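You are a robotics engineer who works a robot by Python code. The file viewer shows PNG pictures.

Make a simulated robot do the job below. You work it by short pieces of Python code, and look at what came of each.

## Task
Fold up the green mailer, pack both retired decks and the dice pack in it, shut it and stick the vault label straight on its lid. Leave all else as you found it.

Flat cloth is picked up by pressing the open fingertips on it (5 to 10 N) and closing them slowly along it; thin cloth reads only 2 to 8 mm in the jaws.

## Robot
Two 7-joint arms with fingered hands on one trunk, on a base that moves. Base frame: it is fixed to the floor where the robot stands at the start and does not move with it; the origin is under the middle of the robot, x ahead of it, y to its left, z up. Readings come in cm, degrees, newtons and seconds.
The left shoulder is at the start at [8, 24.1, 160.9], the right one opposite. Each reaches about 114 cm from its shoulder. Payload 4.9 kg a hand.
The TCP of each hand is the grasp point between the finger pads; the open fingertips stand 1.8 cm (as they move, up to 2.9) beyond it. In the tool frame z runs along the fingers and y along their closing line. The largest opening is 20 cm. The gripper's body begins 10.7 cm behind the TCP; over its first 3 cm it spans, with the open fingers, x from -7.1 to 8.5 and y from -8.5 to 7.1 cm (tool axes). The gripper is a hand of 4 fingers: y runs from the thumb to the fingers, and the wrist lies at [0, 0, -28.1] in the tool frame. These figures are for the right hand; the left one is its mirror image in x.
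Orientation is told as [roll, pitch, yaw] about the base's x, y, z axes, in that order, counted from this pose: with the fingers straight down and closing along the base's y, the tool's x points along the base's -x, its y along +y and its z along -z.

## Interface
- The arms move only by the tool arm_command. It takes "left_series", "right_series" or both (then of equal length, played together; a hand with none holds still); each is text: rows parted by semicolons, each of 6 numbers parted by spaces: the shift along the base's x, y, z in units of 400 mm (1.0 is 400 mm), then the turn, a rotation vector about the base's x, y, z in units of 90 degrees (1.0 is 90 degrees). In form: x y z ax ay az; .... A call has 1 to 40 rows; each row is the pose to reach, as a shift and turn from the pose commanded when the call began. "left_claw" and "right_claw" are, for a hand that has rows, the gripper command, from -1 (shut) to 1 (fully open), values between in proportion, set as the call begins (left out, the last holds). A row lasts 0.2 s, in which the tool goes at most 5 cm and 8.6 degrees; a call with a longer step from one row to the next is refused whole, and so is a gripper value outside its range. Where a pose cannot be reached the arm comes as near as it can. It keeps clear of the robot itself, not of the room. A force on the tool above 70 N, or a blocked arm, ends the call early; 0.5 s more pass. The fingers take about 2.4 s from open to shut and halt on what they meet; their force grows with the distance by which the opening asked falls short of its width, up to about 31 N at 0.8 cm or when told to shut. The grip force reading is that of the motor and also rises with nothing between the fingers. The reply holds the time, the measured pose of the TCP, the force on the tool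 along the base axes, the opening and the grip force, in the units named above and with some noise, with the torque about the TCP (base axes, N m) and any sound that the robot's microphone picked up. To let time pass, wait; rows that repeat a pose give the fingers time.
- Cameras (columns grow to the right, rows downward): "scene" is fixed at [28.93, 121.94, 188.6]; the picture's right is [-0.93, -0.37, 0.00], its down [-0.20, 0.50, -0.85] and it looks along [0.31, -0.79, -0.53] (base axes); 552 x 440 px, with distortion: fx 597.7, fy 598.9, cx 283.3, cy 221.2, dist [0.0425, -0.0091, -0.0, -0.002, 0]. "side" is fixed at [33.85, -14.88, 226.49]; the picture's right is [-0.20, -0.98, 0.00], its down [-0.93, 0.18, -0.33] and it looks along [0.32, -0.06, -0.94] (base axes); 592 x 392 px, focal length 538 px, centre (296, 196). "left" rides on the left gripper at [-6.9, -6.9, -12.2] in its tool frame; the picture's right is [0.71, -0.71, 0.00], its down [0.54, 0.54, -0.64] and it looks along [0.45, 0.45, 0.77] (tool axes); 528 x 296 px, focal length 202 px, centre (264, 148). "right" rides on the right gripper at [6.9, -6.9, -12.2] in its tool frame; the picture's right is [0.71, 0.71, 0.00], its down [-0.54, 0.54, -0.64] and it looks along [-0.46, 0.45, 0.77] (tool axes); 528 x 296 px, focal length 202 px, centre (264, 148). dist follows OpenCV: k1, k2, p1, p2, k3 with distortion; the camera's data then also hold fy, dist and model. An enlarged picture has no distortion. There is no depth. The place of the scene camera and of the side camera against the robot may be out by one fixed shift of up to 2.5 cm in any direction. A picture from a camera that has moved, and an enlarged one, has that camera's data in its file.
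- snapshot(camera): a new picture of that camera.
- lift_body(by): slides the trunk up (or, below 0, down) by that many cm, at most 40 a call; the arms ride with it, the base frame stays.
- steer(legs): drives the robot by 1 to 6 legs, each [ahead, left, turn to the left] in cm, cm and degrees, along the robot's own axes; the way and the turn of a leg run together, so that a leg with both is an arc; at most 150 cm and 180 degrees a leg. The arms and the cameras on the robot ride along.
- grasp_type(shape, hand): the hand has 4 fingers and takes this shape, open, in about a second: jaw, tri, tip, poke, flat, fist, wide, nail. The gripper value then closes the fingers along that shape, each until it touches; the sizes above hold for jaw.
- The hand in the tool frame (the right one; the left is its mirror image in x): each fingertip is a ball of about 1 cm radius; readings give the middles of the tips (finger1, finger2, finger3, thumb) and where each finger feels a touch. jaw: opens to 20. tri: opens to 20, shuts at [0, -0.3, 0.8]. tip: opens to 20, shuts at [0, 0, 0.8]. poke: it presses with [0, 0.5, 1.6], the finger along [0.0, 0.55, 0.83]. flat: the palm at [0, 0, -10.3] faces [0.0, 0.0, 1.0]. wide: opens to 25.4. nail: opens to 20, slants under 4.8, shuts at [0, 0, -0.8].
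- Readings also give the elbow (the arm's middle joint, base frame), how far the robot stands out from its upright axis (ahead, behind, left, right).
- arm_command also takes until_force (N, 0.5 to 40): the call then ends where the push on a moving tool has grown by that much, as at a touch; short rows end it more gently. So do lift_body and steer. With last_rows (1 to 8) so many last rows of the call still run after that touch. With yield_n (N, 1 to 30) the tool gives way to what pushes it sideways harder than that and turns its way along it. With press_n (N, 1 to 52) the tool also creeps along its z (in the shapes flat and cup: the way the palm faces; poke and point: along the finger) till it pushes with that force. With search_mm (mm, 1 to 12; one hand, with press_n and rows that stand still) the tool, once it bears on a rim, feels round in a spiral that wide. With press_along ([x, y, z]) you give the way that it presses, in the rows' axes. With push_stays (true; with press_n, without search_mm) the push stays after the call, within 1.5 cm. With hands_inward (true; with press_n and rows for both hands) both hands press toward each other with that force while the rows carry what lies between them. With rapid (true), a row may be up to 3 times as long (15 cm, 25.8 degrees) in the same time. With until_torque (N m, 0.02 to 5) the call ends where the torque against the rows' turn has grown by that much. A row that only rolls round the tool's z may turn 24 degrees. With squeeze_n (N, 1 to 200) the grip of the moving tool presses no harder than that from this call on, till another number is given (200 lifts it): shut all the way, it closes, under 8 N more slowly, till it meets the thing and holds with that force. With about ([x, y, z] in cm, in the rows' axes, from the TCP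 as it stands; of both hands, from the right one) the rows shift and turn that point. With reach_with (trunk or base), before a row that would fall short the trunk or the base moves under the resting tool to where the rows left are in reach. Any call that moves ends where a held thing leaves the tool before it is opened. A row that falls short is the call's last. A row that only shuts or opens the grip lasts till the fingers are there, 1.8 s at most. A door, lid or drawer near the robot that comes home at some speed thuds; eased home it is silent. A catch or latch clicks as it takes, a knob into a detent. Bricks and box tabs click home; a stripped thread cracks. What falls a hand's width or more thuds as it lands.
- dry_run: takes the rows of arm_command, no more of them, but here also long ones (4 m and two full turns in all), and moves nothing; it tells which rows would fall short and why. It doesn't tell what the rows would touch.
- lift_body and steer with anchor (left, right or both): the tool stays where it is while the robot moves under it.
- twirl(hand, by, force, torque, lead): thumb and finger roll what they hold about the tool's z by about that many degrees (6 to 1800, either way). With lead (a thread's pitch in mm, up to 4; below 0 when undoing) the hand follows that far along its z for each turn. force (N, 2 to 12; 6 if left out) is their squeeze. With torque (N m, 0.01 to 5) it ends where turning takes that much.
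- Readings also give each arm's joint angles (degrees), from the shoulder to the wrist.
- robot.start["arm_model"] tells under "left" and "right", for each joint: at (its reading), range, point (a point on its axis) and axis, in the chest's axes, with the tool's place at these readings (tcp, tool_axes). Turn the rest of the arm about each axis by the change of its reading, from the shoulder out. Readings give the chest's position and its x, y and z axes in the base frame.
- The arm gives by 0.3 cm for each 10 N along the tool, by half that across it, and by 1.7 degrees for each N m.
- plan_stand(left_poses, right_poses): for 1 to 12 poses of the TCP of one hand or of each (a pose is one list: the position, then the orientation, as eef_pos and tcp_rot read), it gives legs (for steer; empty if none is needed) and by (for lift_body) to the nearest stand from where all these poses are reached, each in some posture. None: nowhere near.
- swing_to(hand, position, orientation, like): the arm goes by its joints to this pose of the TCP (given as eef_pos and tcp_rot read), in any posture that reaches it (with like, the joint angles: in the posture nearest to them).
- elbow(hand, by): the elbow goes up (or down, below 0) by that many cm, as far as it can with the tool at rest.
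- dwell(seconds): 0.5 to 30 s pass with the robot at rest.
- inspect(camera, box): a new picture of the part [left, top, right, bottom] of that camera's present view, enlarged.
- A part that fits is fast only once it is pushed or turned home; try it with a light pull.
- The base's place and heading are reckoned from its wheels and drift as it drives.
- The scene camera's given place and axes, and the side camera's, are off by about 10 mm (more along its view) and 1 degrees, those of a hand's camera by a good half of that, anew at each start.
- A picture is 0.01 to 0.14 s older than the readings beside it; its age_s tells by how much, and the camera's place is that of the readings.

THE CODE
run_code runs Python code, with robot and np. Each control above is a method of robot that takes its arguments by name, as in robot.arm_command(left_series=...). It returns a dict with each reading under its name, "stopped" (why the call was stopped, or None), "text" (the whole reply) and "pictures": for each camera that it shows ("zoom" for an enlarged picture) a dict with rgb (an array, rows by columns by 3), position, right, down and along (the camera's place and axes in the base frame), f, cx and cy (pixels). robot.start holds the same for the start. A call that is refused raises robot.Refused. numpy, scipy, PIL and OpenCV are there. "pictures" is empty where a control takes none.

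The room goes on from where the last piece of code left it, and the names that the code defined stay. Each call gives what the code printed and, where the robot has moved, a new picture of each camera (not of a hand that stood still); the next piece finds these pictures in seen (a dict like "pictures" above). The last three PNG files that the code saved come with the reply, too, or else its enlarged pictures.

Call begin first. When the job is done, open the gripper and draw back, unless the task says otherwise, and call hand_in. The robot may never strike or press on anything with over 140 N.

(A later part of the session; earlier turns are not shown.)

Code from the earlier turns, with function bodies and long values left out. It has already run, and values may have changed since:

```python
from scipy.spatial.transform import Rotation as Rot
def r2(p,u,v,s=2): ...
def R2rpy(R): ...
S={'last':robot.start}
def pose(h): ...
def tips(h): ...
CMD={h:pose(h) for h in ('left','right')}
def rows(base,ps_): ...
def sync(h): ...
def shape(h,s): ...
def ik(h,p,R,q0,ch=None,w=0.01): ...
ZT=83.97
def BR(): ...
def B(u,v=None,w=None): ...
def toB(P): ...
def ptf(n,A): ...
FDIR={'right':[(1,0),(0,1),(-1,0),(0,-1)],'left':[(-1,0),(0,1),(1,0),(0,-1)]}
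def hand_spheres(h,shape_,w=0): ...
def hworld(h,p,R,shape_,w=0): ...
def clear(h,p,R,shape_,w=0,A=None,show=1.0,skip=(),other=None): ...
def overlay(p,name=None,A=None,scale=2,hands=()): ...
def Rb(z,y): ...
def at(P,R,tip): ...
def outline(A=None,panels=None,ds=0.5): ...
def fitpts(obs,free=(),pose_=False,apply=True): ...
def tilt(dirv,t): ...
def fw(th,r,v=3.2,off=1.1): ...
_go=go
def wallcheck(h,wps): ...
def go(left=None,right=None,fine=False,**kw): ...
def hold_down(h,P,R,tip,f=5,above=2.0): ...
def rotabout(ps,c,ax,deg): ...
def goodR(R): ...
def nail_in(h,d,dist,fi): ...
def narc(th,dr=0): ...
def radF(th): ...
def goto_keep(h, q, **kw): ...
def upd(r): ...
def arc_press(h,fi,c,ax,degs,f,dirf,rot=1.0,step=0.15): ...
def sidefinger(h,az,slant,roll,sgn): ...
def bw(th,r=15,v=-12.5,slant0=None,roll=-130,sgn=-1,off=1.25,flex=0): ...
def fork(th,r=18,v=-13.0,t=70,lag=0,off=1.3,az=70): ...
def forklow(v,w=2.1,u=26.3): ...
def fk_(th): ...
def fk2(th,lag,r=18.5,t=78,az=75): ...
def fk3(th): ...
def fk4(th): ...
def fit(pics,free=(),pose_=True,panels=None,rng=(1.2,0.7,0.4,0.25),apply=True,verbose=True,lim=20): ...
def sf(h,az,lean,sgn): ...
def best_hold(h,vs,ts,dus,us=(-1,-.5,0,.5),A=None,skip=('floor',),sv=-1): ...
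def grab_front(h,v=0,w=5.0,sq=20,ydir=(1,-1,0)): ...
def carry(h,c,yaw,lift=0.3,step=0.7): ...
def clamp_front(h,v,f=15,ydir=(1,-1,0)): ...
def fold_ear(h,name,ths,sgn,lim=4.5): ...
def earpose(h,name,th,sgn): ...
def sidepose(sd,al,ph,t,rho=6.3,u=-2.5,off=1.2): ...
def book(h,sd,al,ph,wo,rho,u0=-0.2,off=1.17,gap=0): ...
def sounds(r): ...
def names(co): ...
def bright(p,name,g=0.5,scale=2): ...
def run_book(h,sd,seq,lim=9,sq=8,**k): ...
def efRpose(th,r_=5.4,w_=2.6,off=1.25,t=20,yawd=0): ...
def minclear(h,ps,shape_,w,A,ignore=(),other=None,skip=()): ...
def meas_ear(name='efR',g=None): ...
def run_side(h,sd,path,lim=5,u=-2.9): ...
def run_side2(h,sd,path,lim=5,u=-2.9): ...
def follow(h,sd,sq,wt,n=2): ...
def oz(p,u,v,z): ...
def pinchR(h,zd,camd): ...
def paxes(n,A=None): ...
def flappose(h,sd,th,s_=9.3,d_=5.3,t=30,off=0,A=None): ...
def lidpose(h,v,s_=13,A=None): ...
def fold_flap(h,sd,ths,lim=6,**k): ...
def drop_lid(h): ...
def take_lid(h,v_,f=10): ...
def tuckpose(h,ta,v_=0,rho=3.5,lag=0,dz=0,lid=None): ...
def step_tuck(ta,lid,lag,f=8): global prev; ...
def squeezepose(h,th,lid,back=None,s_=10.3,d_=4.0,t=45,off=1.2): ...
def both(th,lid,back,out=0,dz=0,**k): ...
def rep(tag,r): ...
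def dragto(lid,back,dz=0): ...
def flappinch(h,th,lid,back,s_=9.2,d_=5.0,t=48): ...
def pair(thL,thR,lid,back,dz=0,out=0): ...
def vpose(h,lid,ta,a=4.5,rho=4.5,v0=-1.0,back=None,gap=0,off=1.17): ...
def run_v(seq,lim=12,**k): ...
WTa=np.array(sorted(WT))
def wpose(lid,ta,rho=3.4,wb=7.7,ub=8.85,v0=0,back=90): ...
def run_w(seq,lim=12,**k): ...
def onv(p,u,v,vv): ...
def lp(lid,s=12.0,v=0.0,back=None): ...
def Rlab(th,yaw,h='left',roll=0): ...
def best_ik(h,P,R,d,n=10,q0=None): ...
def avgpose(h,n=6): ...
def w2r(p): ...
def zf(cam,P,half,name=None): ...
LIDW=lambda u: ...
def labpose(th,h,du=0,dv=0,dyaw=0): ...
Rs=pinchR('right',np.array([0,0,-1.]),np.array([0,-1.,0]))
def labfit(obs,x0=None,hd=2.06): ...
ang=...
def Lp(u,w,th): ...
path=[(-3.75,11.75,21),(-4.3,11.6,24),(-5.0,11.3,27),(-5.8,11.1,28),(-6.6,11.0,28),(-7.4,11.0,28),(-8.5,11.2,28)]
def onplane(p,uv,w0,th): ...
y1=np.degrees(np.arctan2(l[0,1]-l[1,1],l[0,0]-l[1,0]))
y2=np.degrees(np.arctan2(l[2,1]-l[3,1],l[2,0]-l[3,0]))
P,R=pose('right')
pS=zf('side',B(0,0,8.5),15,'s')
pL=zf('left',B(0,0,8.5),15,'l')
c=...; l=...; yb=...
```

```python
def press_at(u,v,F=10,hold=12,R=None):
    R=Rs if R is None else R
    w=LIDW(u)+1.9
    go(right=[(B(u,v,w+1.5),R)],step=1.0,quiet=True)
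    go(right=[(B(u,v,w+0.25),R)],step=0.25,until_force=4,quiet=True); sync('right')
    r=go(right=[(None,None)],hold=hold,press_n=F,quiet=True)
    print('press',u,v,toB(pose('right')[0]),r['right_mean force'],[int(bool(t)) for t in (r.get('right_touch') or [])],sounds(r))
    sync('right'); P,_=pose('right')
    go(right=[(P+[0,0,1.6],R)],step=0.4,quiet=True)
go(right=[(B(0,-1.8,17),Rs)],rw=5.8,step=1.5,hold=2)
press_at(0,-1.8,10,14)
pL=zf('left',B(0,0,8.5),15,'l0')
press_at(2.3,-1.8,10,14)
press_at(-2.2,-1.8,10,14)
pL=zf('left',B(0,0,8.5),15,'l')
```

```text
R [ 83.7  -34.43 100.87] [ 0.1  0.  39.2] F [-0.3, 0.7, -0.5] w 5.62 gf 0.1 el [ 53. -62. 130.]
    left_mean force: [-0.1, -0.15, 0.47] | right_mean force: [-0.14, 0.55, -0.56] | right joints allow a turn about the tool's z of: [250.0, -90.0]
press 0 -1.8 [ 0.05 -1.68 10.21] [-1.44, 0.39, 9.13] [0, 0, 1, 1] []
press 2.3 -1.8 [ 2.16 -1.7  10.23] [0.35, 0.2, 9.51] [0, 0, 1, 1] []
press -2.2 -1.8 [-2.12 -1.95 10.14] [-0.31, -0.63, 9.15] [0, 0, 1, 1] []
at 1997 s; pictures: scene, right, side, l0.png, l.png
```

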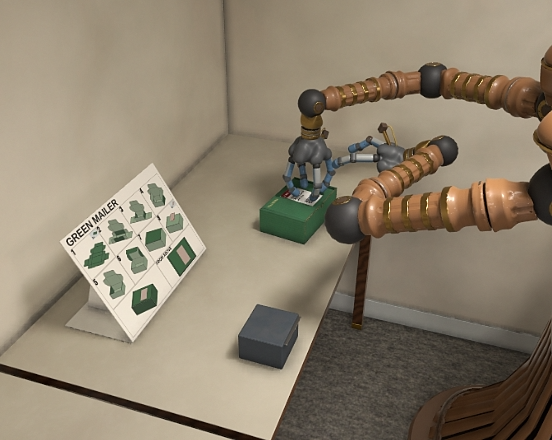

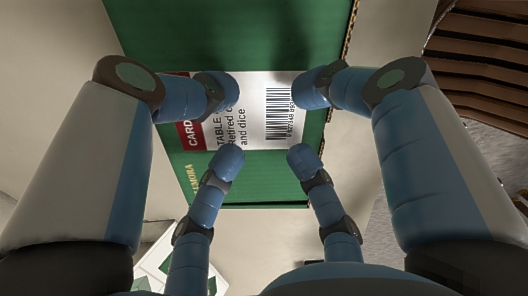

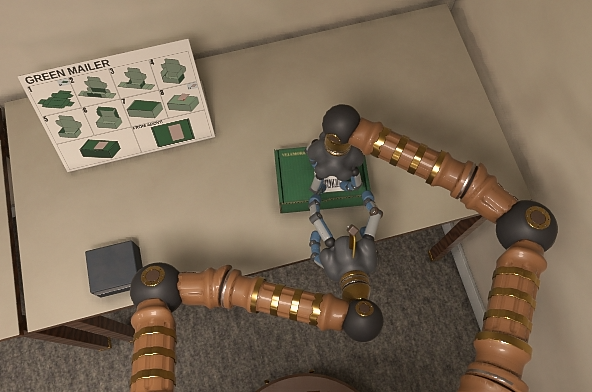

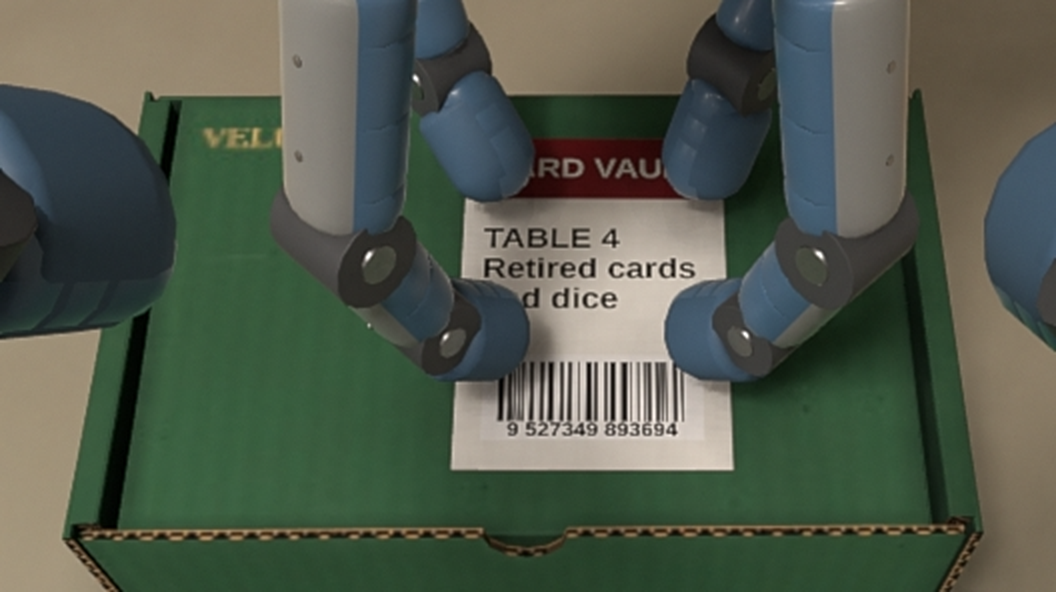

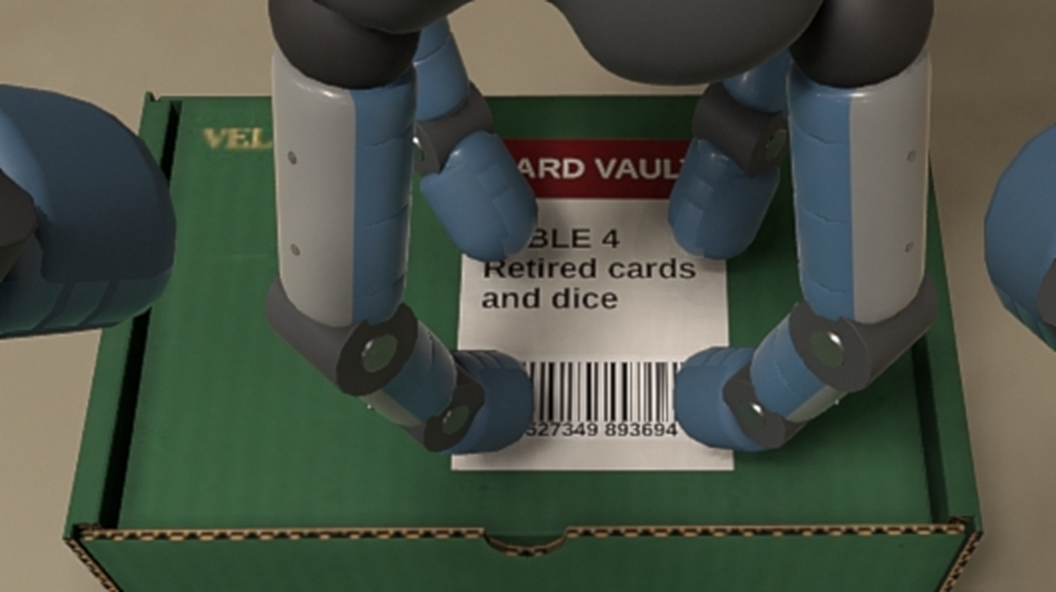

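```python
Rt=Rot.from_rotvec(BR()[:,1]*np.radians(-5)).as_matrix()@Rs
press_at(-2.2,-1.8,9,14,Rt)
press_at(0.2,-1.8,9,14,Rt)
go(right=[(B(0,-1.8,12.5),Rs)],rw=1.0,step=1.0,hold=8,quiet=True)
Rt2=Rot.from_rotvec(BR()[:,1]*np.radians(-2)).as_matrix()@Rs
for u in (0,3.8,-3.8,1.9,-1.9): press_at(u,-1.8,10,14,Rt2)
go(right=[(B(2,-8,18),Rs),(B(2,-20,20),Rs)],step=1.5)
pL=zf('left',B(0,0,8.5),15,'l'); zf('scene',B(0,0,6),16,'sc')
```

```text
press -2.2 -1.8 [-2.24 -1.77 10.22] [-1.07, 0.91, 7.94] [1, 1, 0, 0] []
press 0.2 -1.8 [ 0.13 -1.66 10.29] [-1.98, -0.73, 8.2] [1, 1, 0, 0] []
press 0 -1.8 [-0.01 -1.77 10.16] [0.36, -0.3, 8.92] [1, 1, 1, 1] []
press 3.8 -1.8 [ 3.82 -1.86 10.3 ] [-0.36, -0.86, 8.92] [1, 1, 1, 1] []
press -3.8 -1.8 [-3.89 -1.64  9.88] [0.04, 0.39, 8.64] [1, 1, 1, 1] []
press 1.9 -1.8 [ 2.   -1.89 10.23] [-0.1, -0.2, 8.68] [1, 1, 0, 1] []
press -1.9 -1.8 [-1.72 -1.63 10.04] [-0.62, -0.27, 8.86] [1, 1, 1, 1] []
R [ 84.03 -52.89 103.76] [ 0.2  0.  38.9] F [-0.4, 0.6, -0.3] w 1.03 gf 0.0 el [ 46. -70. 128.]
    right joints allow a turn about the tool's z of: [270.0, -70.0]
at 2053 s; pictures: scene, right, side, l.png, sc.png
```

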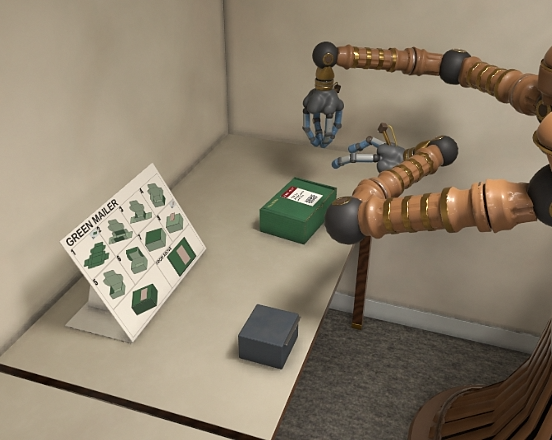

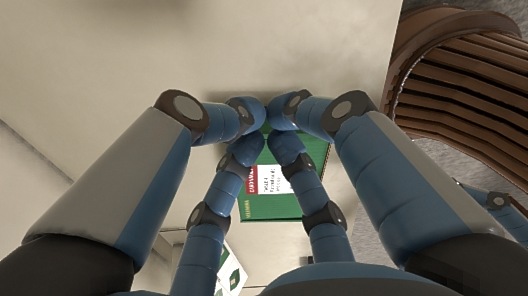

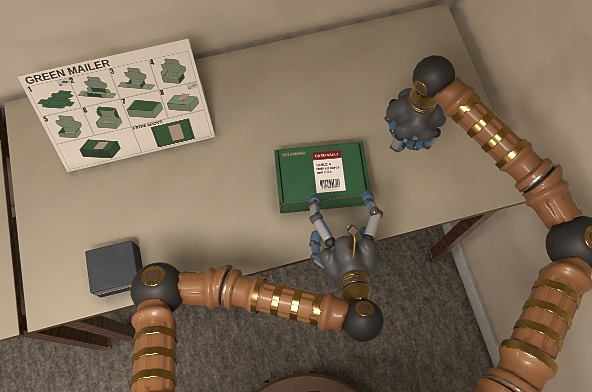

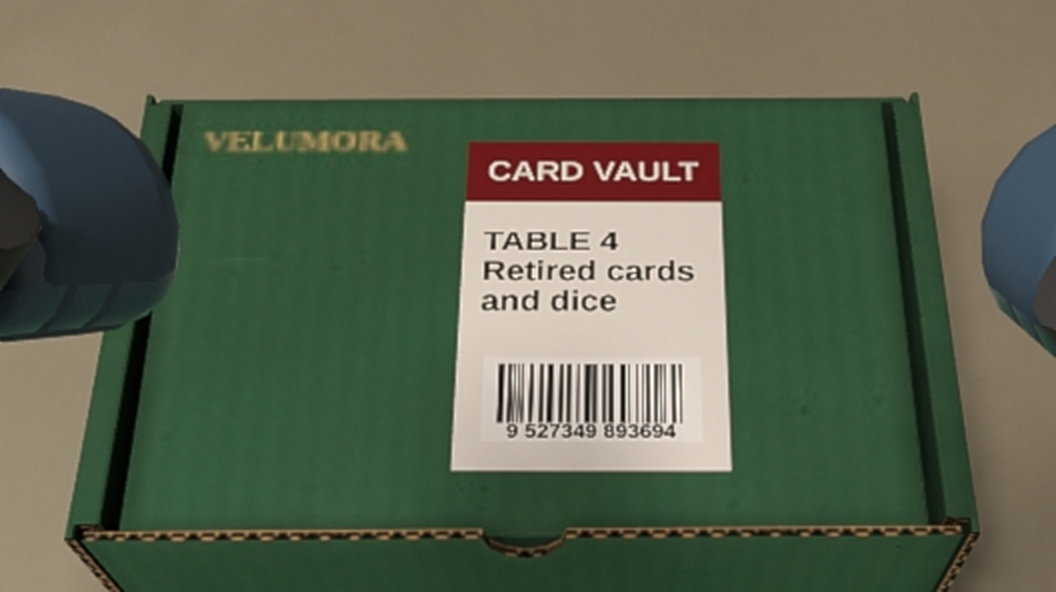

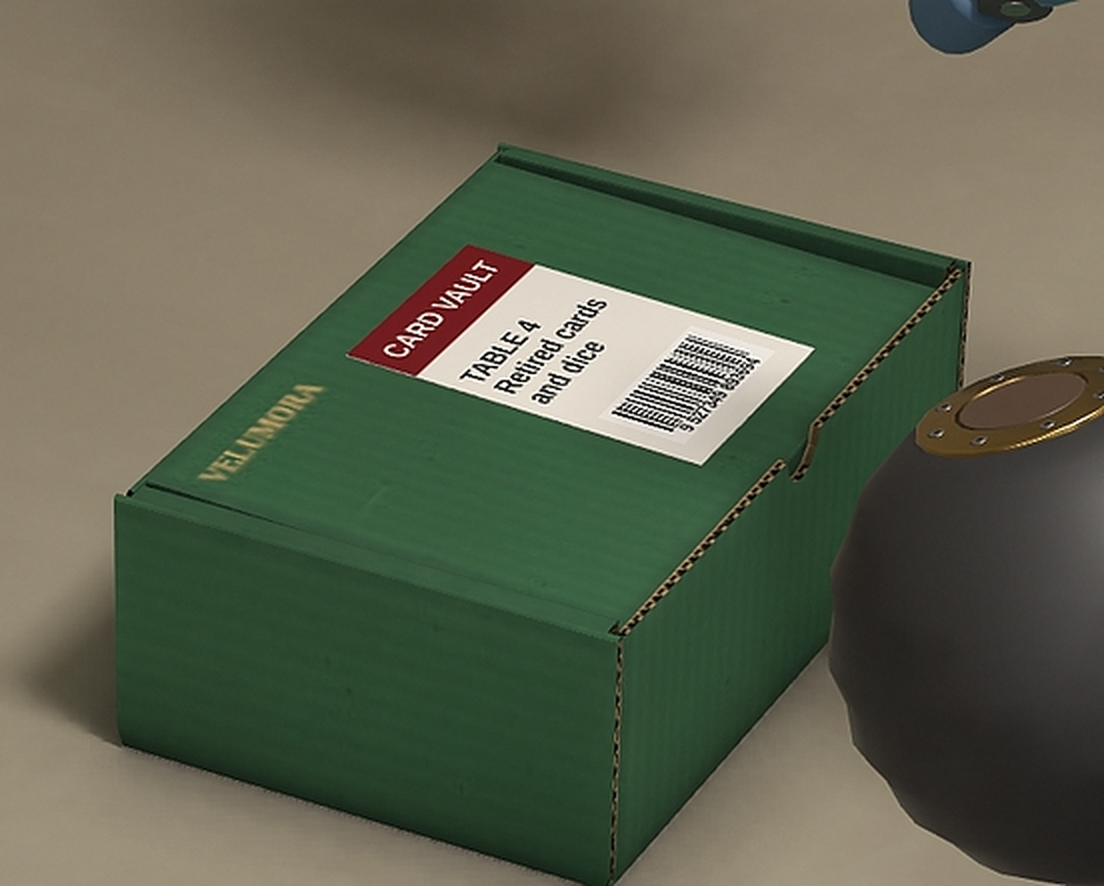

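```python
def wipe(v,u0=4.3,u1=-4.2,F=8):
    R=Rt2; W=lambda u:10.17+0.05*u
    go(right=[(B(u0,v,W(u0)+2),R)],step=1.2,quiet=True)
    go(right=[(B(u0,v,W(u0)+0.3),R)],step=0.25,until_force=4,quiet=True); sync('right')
    go(right=[(None,None)],hold=8,press_n=F,quiet=True); sync('right'); P,_=pose('right'); p0=toB(P)
    r=go(right=[(B(u1,v,p0[2]-0.05*(u0-u1)),R)],step=0.3,press_n=F,quiet=True,hold=2)
    print('wipe',v,toB(pose('right')[0]),(BR().T@np.array(r['right_mean force'])).round(1),[int(bool(t)) for t in (r.get('right_touch') or [])],sounds(r))
    sync('right'); P,_=pose('right'); go(right=[(P+[0,0,2],R)],step=0.4,quiet=True)
go(right=[(B(4.3,-8,17),Rs)],step=1.5,quiet=True)
wipe(-1.8)
pL=zf('left',B(0,0,8.5),15,'l')
```

```text
wipe -1.8 [-4.08 -1.75  9.88] [2.4 0.2 8.2] [1, 1, 1, 1] []
at 2070 s; pictures: scene, right, side, l.png
```

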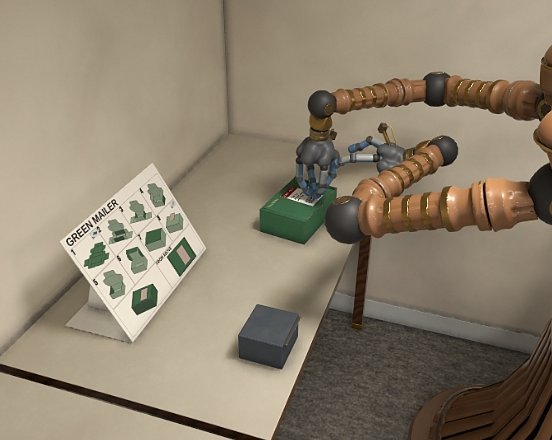

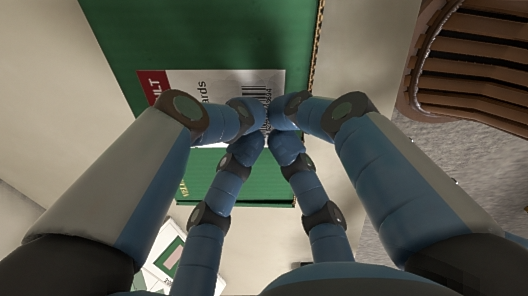

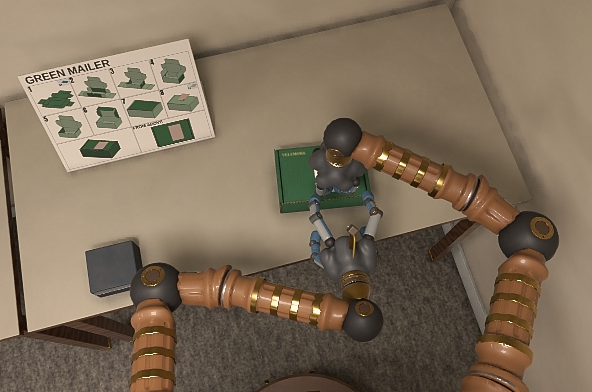

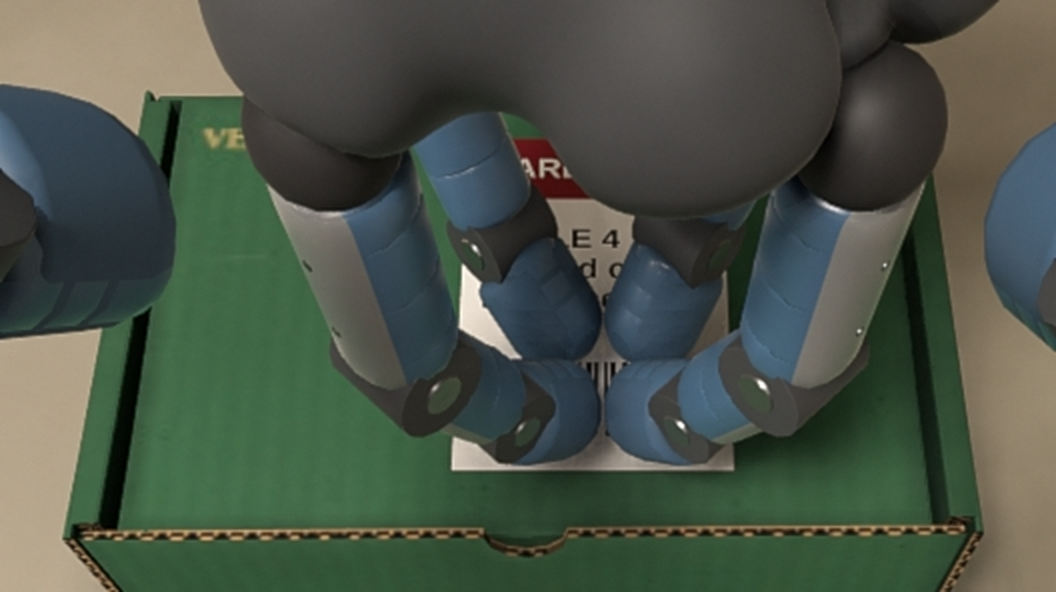

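```python
wipe(0.3); wipe(-3.9)
go(right=[(B(-2,-8,18),Rs),(B(2,-20,20),Rs)],step=1.5,quiet=True)
pL=zf('left',B(0,0,8.5),15,'l'); pS=zf('side',B(0,0,8.5),15,'s')
print(FDIR)
```

```text
wipe 0.3 [-4.27  0.25 10.09] [0.8 0.5 7.9] [1, 1, 0, 0] []
wipe -3.9 [-4.13 -3.96 10.  ] [2.3 0.3 8.5] [1, 1, 0, 0] []
{'right': [(1, 0), (0, 1), (-1, 0), (0, -1)], 'left': [(-1, 0), (0, 1), (1, 0), (0, -1)]}
at 2101 s; pictures: scene, right, side, l.png, s.png
```

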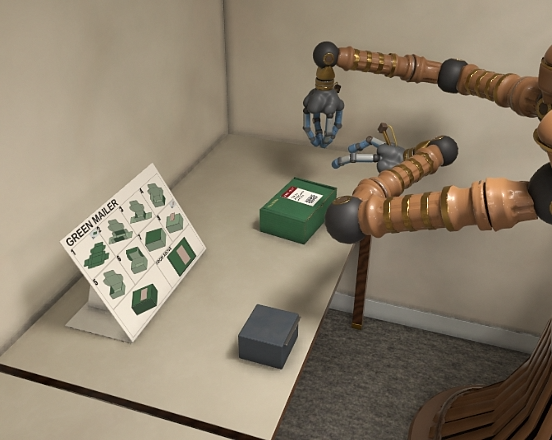

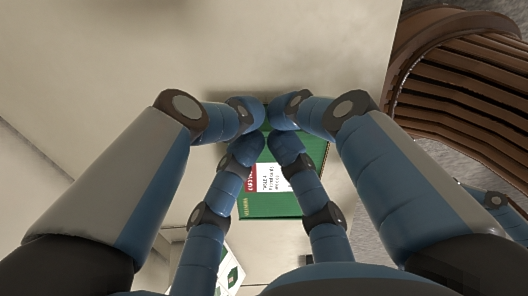

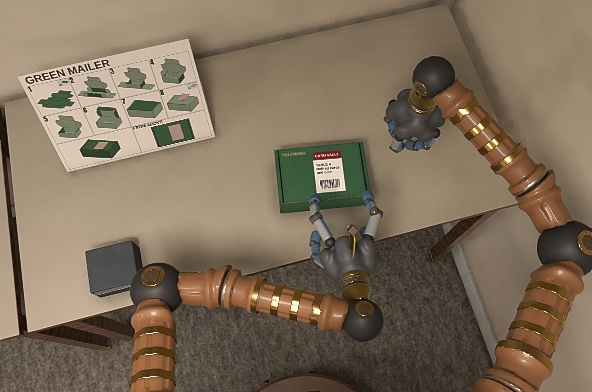

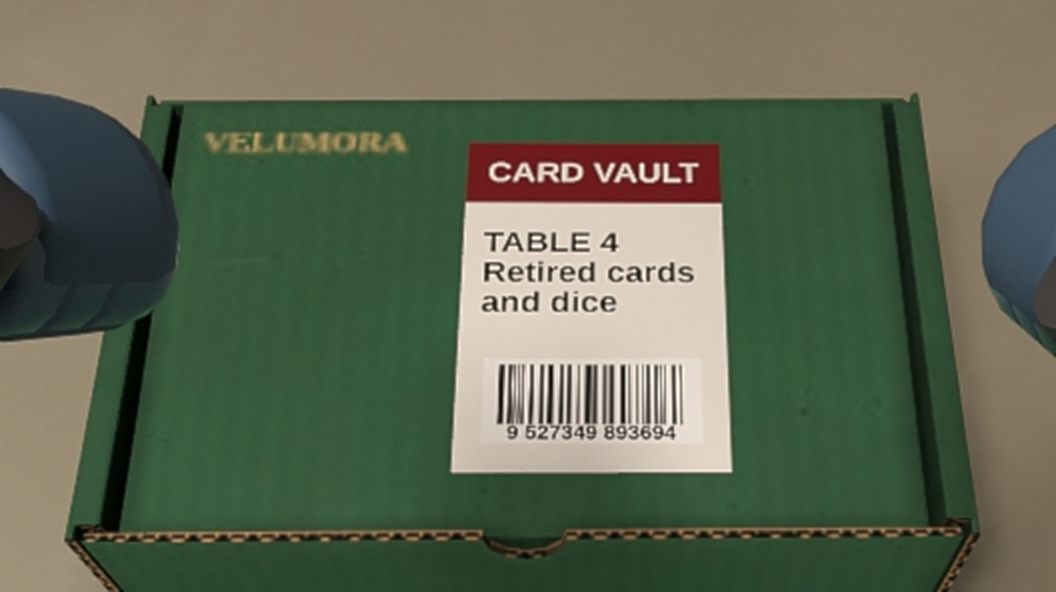

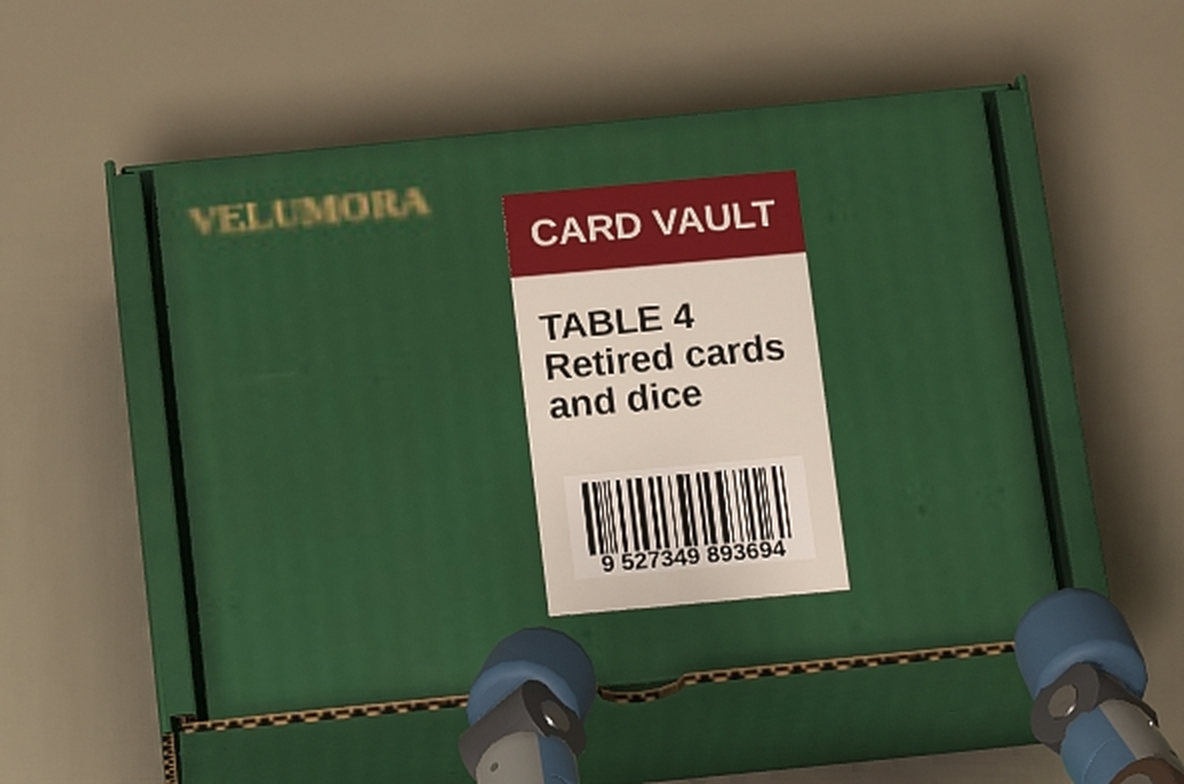

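```python
TS=lambda sgn:[sgn*14.5,0,-1.25]
for sgn in (1,-1):
    R=sf('right',90,-12,sgn); ps_=at(B(0,-1.8,9.3),R,TS(sgn))
    print(sgn,R2rpy(R),toB(ps_[0]),clear('right',*ps_,'tip',0,show=2,other=('left',*pose('left'),'jaw',14))[:6],ik('right',*ps_,S['last']['right_joint angles']))
```

```text
1 [  0.    12.   -95.75] [ -0.   -15.72   5.06] [(-0.2, 'lid', 'f0.tip')] (array([  50.54,   56.18,  -65.56,   82.55,   62.78, -100.21,   27.39]), np.float64(0.03300779504797279), array([ 42.54, -64.43, 107.92]))
-1 [  0.   -12.    84.25] [ -0.   -15.72   5.06] [(-0.2, 'lid', 'f2.tip')] (array([  54.58,   69.46,  -84.29,   82.65,   78.95,  -86.22, -147.63]), np.float64(0.013869565065847514), array([ 43.15, -69.26, 116.08]))
at 2101 s; pictures: none, as the robot has not moved
```

```python
Rd=sf('right',90,-12,-1); pd_=lambda v,w:at(B(0,v,w),Rd,TS(-1))
go(right=[(B(2,-21,22),Rd)],step=1.5,astep=6)
shape('right','tip'); sync('right')
go(right=[(None,None)],rw=2,hold=10,quiet=True); print(S['last']['right_fingertips'])
go(right=[pd_(-1.5,20),pd_(-1.5,11)],step=1.0,until_force=4)
print(toB(tips('right')))
r=go(right=[pd_(-1.5,9.0)],step=0.1,until_force=2.5,hold=2); sync('right')
r=go(right=[(None,None)],hold=10,press_n=3,press_along=[0,0,-1])
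print(toB(tips('right')),r.get('right_touch'))
pL0=zf('left',B(0,0,8.5),15,'l0')
```

```text
R [ 83.8  -53.82 105.83] [ -0.2 -11.7  84.2] F [0.7, -0.3, -0.7] w 1.07 gf 0.0 el [ 44. -72. 125.]
    right joints allow a turn about the tool's z of: [320.0, -20.0]
[[14.53, 0.06, -1.39], [-0.02, 2.06, 0.75], [-14.61, -0.04, -1.3], [0.01, -1.98, 0.75]]
R [ 82.36 -48.16  90.73] [  0.2 -12.1  83.9] F [-0.9, -0.5, 0.2] w 2.0 gf 0.1 el [ 43. -70. 117.]
    right joints allow a turn about the tool's z of: [330.0, -20.0]
[[ -0.18 -30.04   5.07]
 [ -2.1  -15.35   6.04]
 [  0.09  -1.53  11.09]
 [  1.94 -15.4    6.02]]
R [ 82.3  -48.02  88.8 ] [  0.1 -11.9  84.5] F [-0.3, -0.1, 0.7] w 2.0 gf 0.1 el [ 43. -69. 115.]
    left_mean force: [0.05, 0.45, 0.26] | right_mean force: [-0.15, -0.25, 0.55] | right_touch: [-, -, [-14.44, -0.12, -0.38], -] | right joints allow a turn about the tool's z of: [330.0, -20.0]
R [ 82.45 -47.96  88.39] [  0.1 -12.5  84.4] F [-0.6, -1.2, 2.2] w 2.0 gf 0.1 el [ 43. -69. 115.]
    left_mean force: [-0.04, 0.03, -0.16] | right_mean force: [-0.1, -0.08, 1.54] | right_touch: [-, -, [-14.62, 0.03, -0.66], -] | right joints allow a turn about the tool's z of: [330.0, -20.0]
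[[  0.01 -29.82   2.63]
 [ -2.03 -15.15   3.7 ]
 [ -0.    -1.29   8.97]
 [  2.01 -15.17   3.68]] [None, None, [-14.62, 0.03, -0.66], None]
at 2125 s; pictures: scene, right, side, l0.png
```

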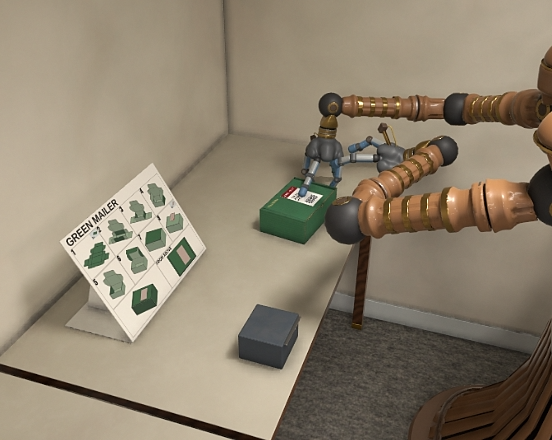

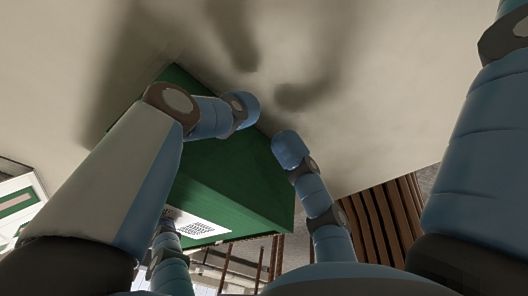

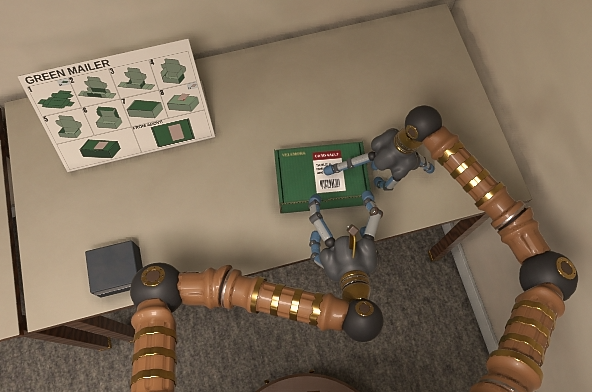

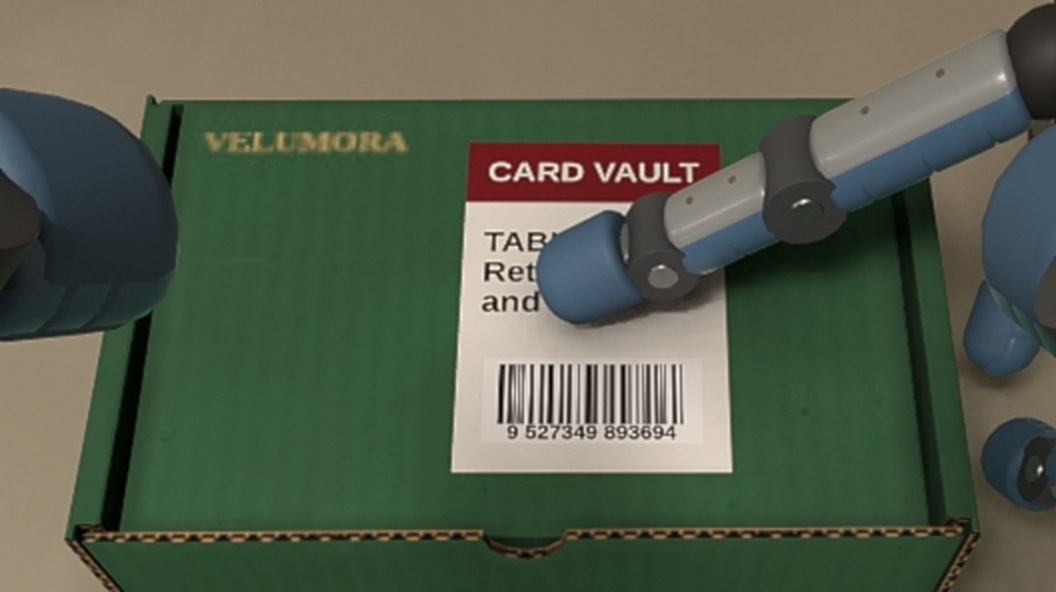

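```python
sync('right'); c0=CMD['right']; dz=0
for k in range(4):
    dz-=0.12
    r=_go(right=[(c0[0]+[0,0,dz],c0[1])],step=0.1,hold=4,quiet=True); print(dz,r['right_mean force'],r.get('right_touch'))
    if r['right_mean force'][2]>3.3: break
for s in (0.3,0.6,0.9):
    r=_go(right=[(c0[0]+[0,0,dz]-BR()[:,1]*s,c0[1])],step=0.08,hold=3,quiet=True); print(s,(BR().T@np.array(r['right_mean force'])).round(2),toB(tips('right'))[2])
pL1=zf('left',B(0,0,8.5),15,'l1')
```

```text
-0.12 [0.15, 0.89, 4.36] [None, None, [-14.53, -0.03, -0.66], None]
0.3 [0.07 0.72 1.41] [-0.11 -1.33  8.98]
0.6 [-0.4   1.9   4.25] [-0.2  -1.6   8.78]
0.9 [-0.57  2.08  4.7 ] [-0.12 -1.95  8.95]
at 2132 s; pictures: scene, right, side, l1.png
```

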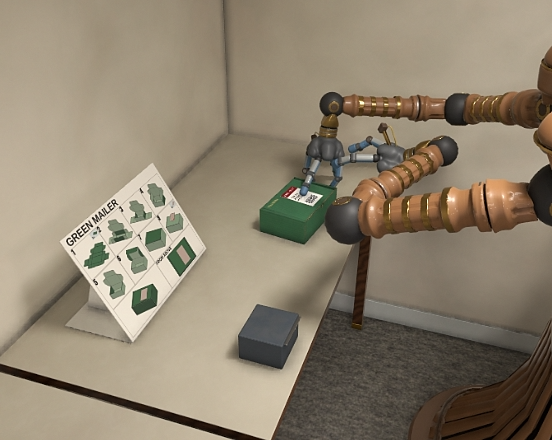

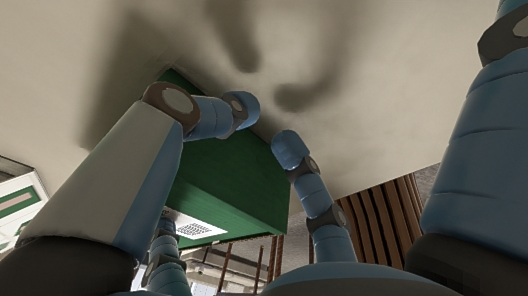

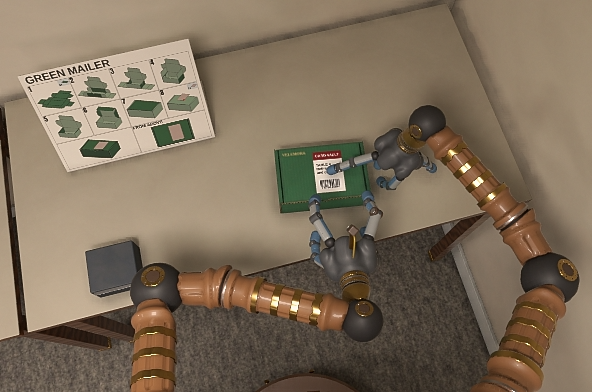

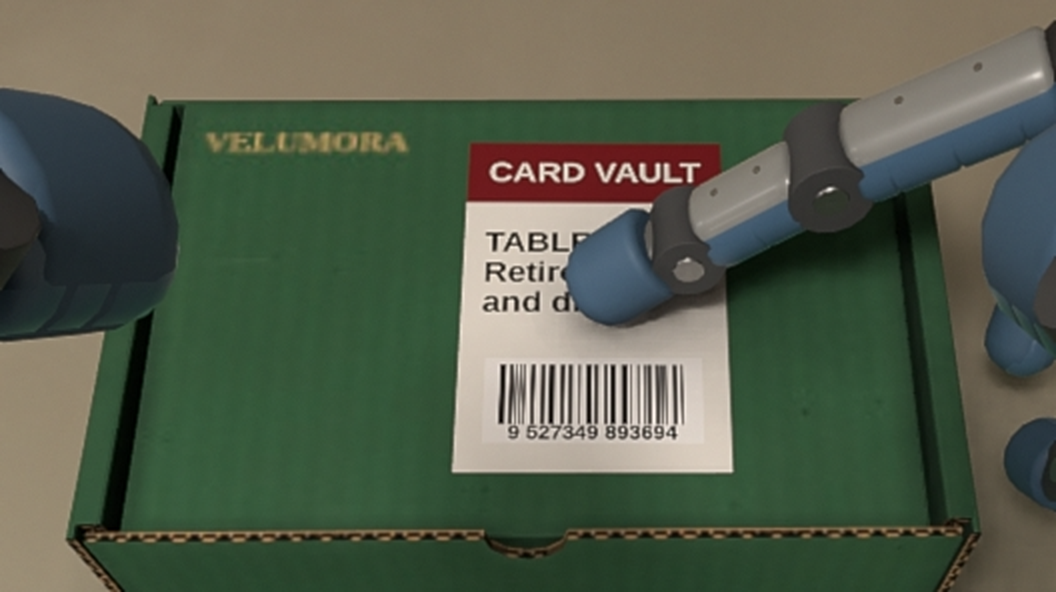

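```python
sync('right'); P,R=pose('right')
go(right=[(P+[0,0,2],R)],step=0.4,quiet=True)
go(right=[(B(2,-21,22),Rd)],step=1.5,quiet=True)
shape('right','jaw'); sync('right')
go(right=[(B(2,-18,20),Rs)],rw=1.6,step=1.5,astep=6,hold=8,quiet=True)
go(right=[(B(0,-1.8,17),Rs)],step=1.5,quiet=True)
Rt3=Rot.from_rotvec(BR()[:,1]*np.radians(-2.6)).as_matrix()@Rs
for u in (0,3.3,-3.0): press_at(u,-1.8,15,16,Rt3)
go(right=[(B(-2,-8,18),Rs),(B(2,-20,20),Rs)],step=1.5,quiet=True)
pL=zf('left',B(0,0,8.5),15,'l'); zf('scene',B(0,0,6),16,'sc')
```

```text
press 0 -1.8 [ 0.05 -1.89 10.2 ] [-2.02, -0.14, 13.87] [1, 1, 1, 1] []
press 3.3 -1.8 [ 3.28 -1.83 10.23] [-2.14, -0.09, 13.83] [1, 1, 0, 1] []
press -3.0 -1.8 [-2.98 -1.85  9.97] [-1.61, -0.59, 13.7] [1, 1, 1, 1] []
at 2171 s; pictures: scene, right, side, l.png, sc.png
```

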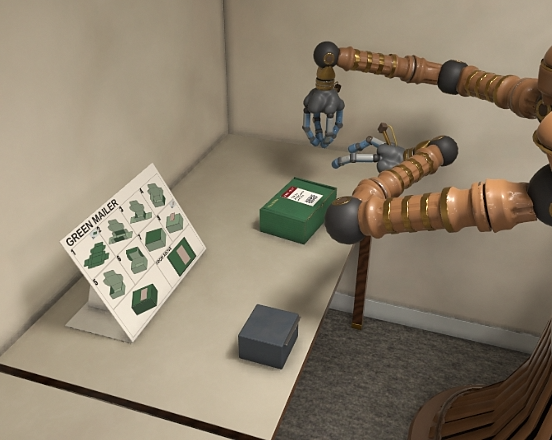

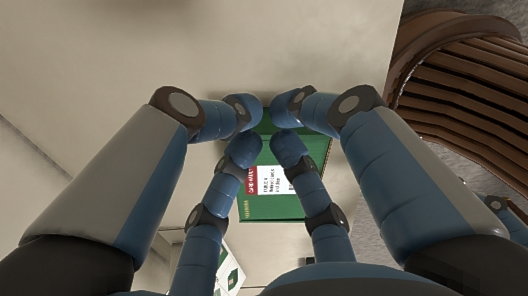

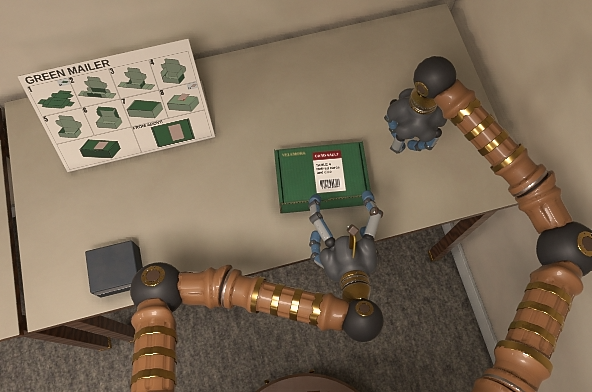

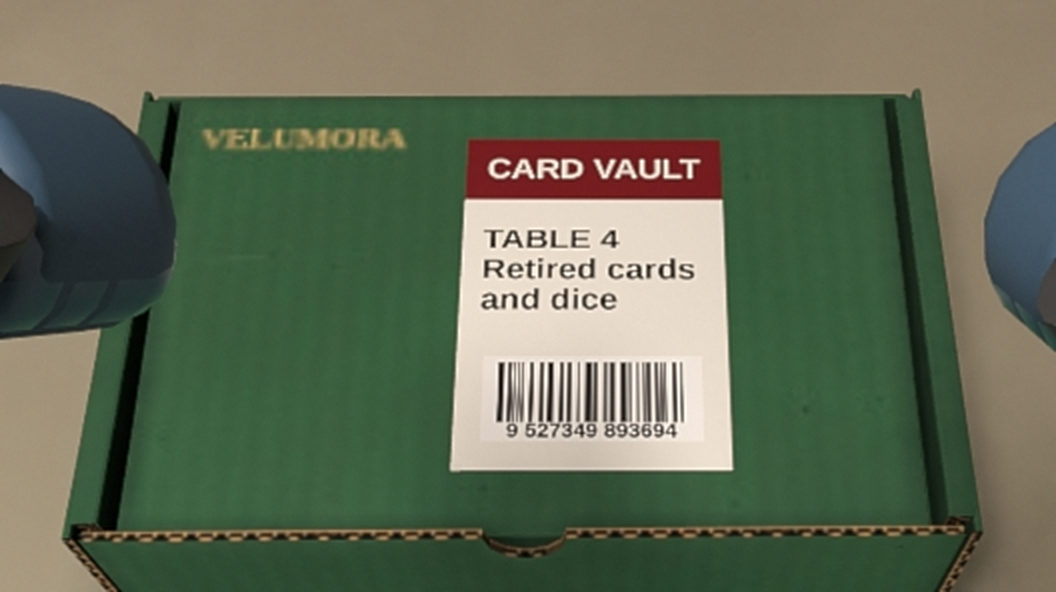

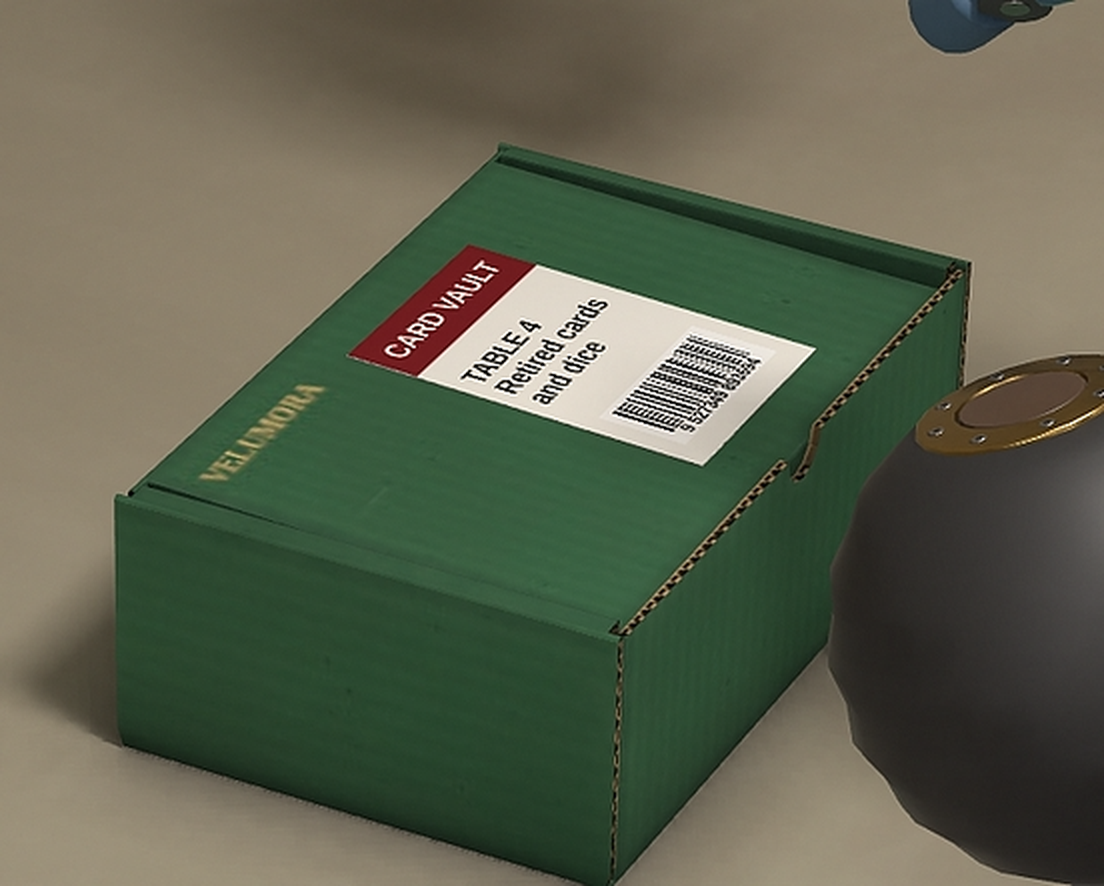

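```python
sync('left'); sync('right')
Pl=np.array([76,-2,108.]); Rl2=Rlab(35,-25)
print(ik('left',Pl,Rl2,S['last']['left_joint angles']))
print(robot.dry_run(left_series=rows(CMD['left'],[(CMD['left'][0]+[0,10,4],CMD['left'][1]),(Pl,Rl2)]))['text'])
Pw=at(B(0,0,6.8),Rs,[0,0,-1.0])
print(clear('right',*Pw,'wide',25,show=1.5)[:8], WTa[-3:], ik('right',*Pw,S['last']['right_joint angles']))
```

```text
(array([  59.41,   81.68,  -96.73,  134.94,   31.88,  -59.58, -161.06]), np.float64(0.0346205474556752), array([ 41.03,  46.68, 124.05]))
every row is in reach
left fingertips at the last pose, as now bent (base frame): [[82.0, 1.6, 112.1], [76.1, 4.4, 102.8], [71.4, -5.9, 102.8], [77.3, -8.7, 112.1]]
[(0.6, 'back', 'f2.2'), (0.6, 'back', 'f3.2'), (0.6, 'front', 'f0.2'), (0.6, 'front', 'f1.2'), (0.6, 'lid', 'f2.2'), (0.6, 'lid', 'f3.2'), (1.0, 'lid', 'f0.2'), (1.0, 'lid', 'f1.2')] [[ 0.7  11.7   0.39]
 [ 0.85 12.71 -0.33]
 [ 1.   13.75 -0.97]] (array([ 36.2 ,  71.18, -84.05,  82.6 ,  70.49, -93.14, -84.22]), np.float64(0.005332752881988421), array([ 52.02, -59.17, 116.97]))
at 2171 s; pictures: scene, side
```

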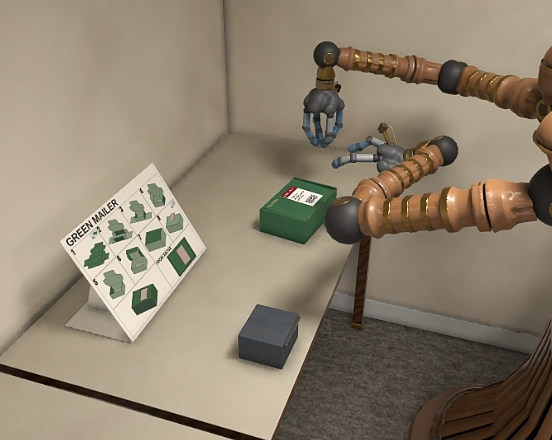

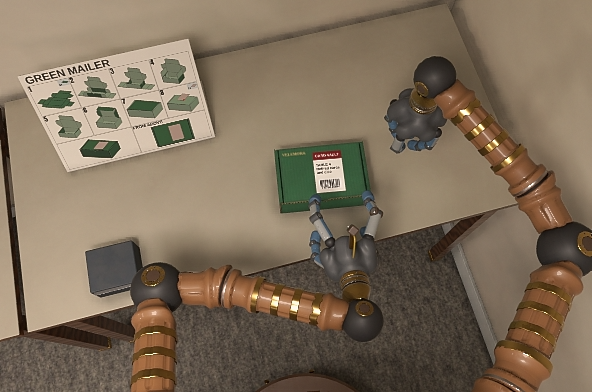

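```python
go(left=[(CMD['left'][0]+[0,10,4],CMD['left'][1]),(Pl,Rl2)],step=2.5,astep=5,lw=20)
go(right=[(B(0,-10,22),Rs)],step=2,quiet=True)
shape('right','wide'); sync('right')
go(right=[(B(0,0,18),Rs)],rw=20,step=1.5,hold=3,fine=True,quiet=True)
Pw=at(B(0,0,7.0),Rs,[0,0,-1.0])
go(right=[(Pw[0]+[0,0,4],Rs)],step=1.0,quiet=True,until_force=4)
r=go(right=[Pw],step=0.3,until_force=3,hold=2); print(toB(tips('right')),r.get('right_touch'))
if not r.get('stopped'):
    for s in (1.0,2.5,5.0):
        r=go(right=[(Pw[0]-BR()[:,0]*s,Rs)],step=0.15,until_force=5,hold=2,quiet=True)
        print(s,r['right_mean force'],r.get('right_touch'),sounds(r))
        if r.get('stopped'): break
zf('scene',B(-3,0,6),18,'sc')
```

```text
L [ 76.09  -2.11 107.96] [-45.6 -35.4  35.6] F [0.8, 0.2, -0.7] w 19.85 gf 0.1 el [ 42.  47. 130.]
    left joints allow a turn about the tool's z of: [60.0, -360.0]
R [ 83.82 -32.72  89.76] [-0.3  0.1 39.4] F [-0.6, -0.7, -0.3] w 25.26 gf 0.1 el [ 52. -60. 119.]
    left_mean force: [0.02, -0.32, 0.4] | right_mean force: [-0.12, -0.11, 0.21] | right joints allow a turn about the tool's z of: [270.0, -90.0]
[[-9.85 -9.8   6.73]
 [-9.99  9.71  6.59]
 [ 9.5   9.81  6.62]
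 [ 9.45 -9.64  7.07]] None
1.0 [0.82, 0.18, -0.41] [None, None, [-12.62, 0.65, -2.19], None] []
2.5 [1.46, -0.05, 0.23] [None, None, [-12.52, 0.64, -2.2], [0.59, -12.91, -2.23]] []
5.0 [0.61, -0.38, 0.03] [None, None, [-12.45, 0.6, -2.47], [0.77, -12.91, -2.32]] []
at 2197 s; pictures: scene, right, left, side, sc.png
```

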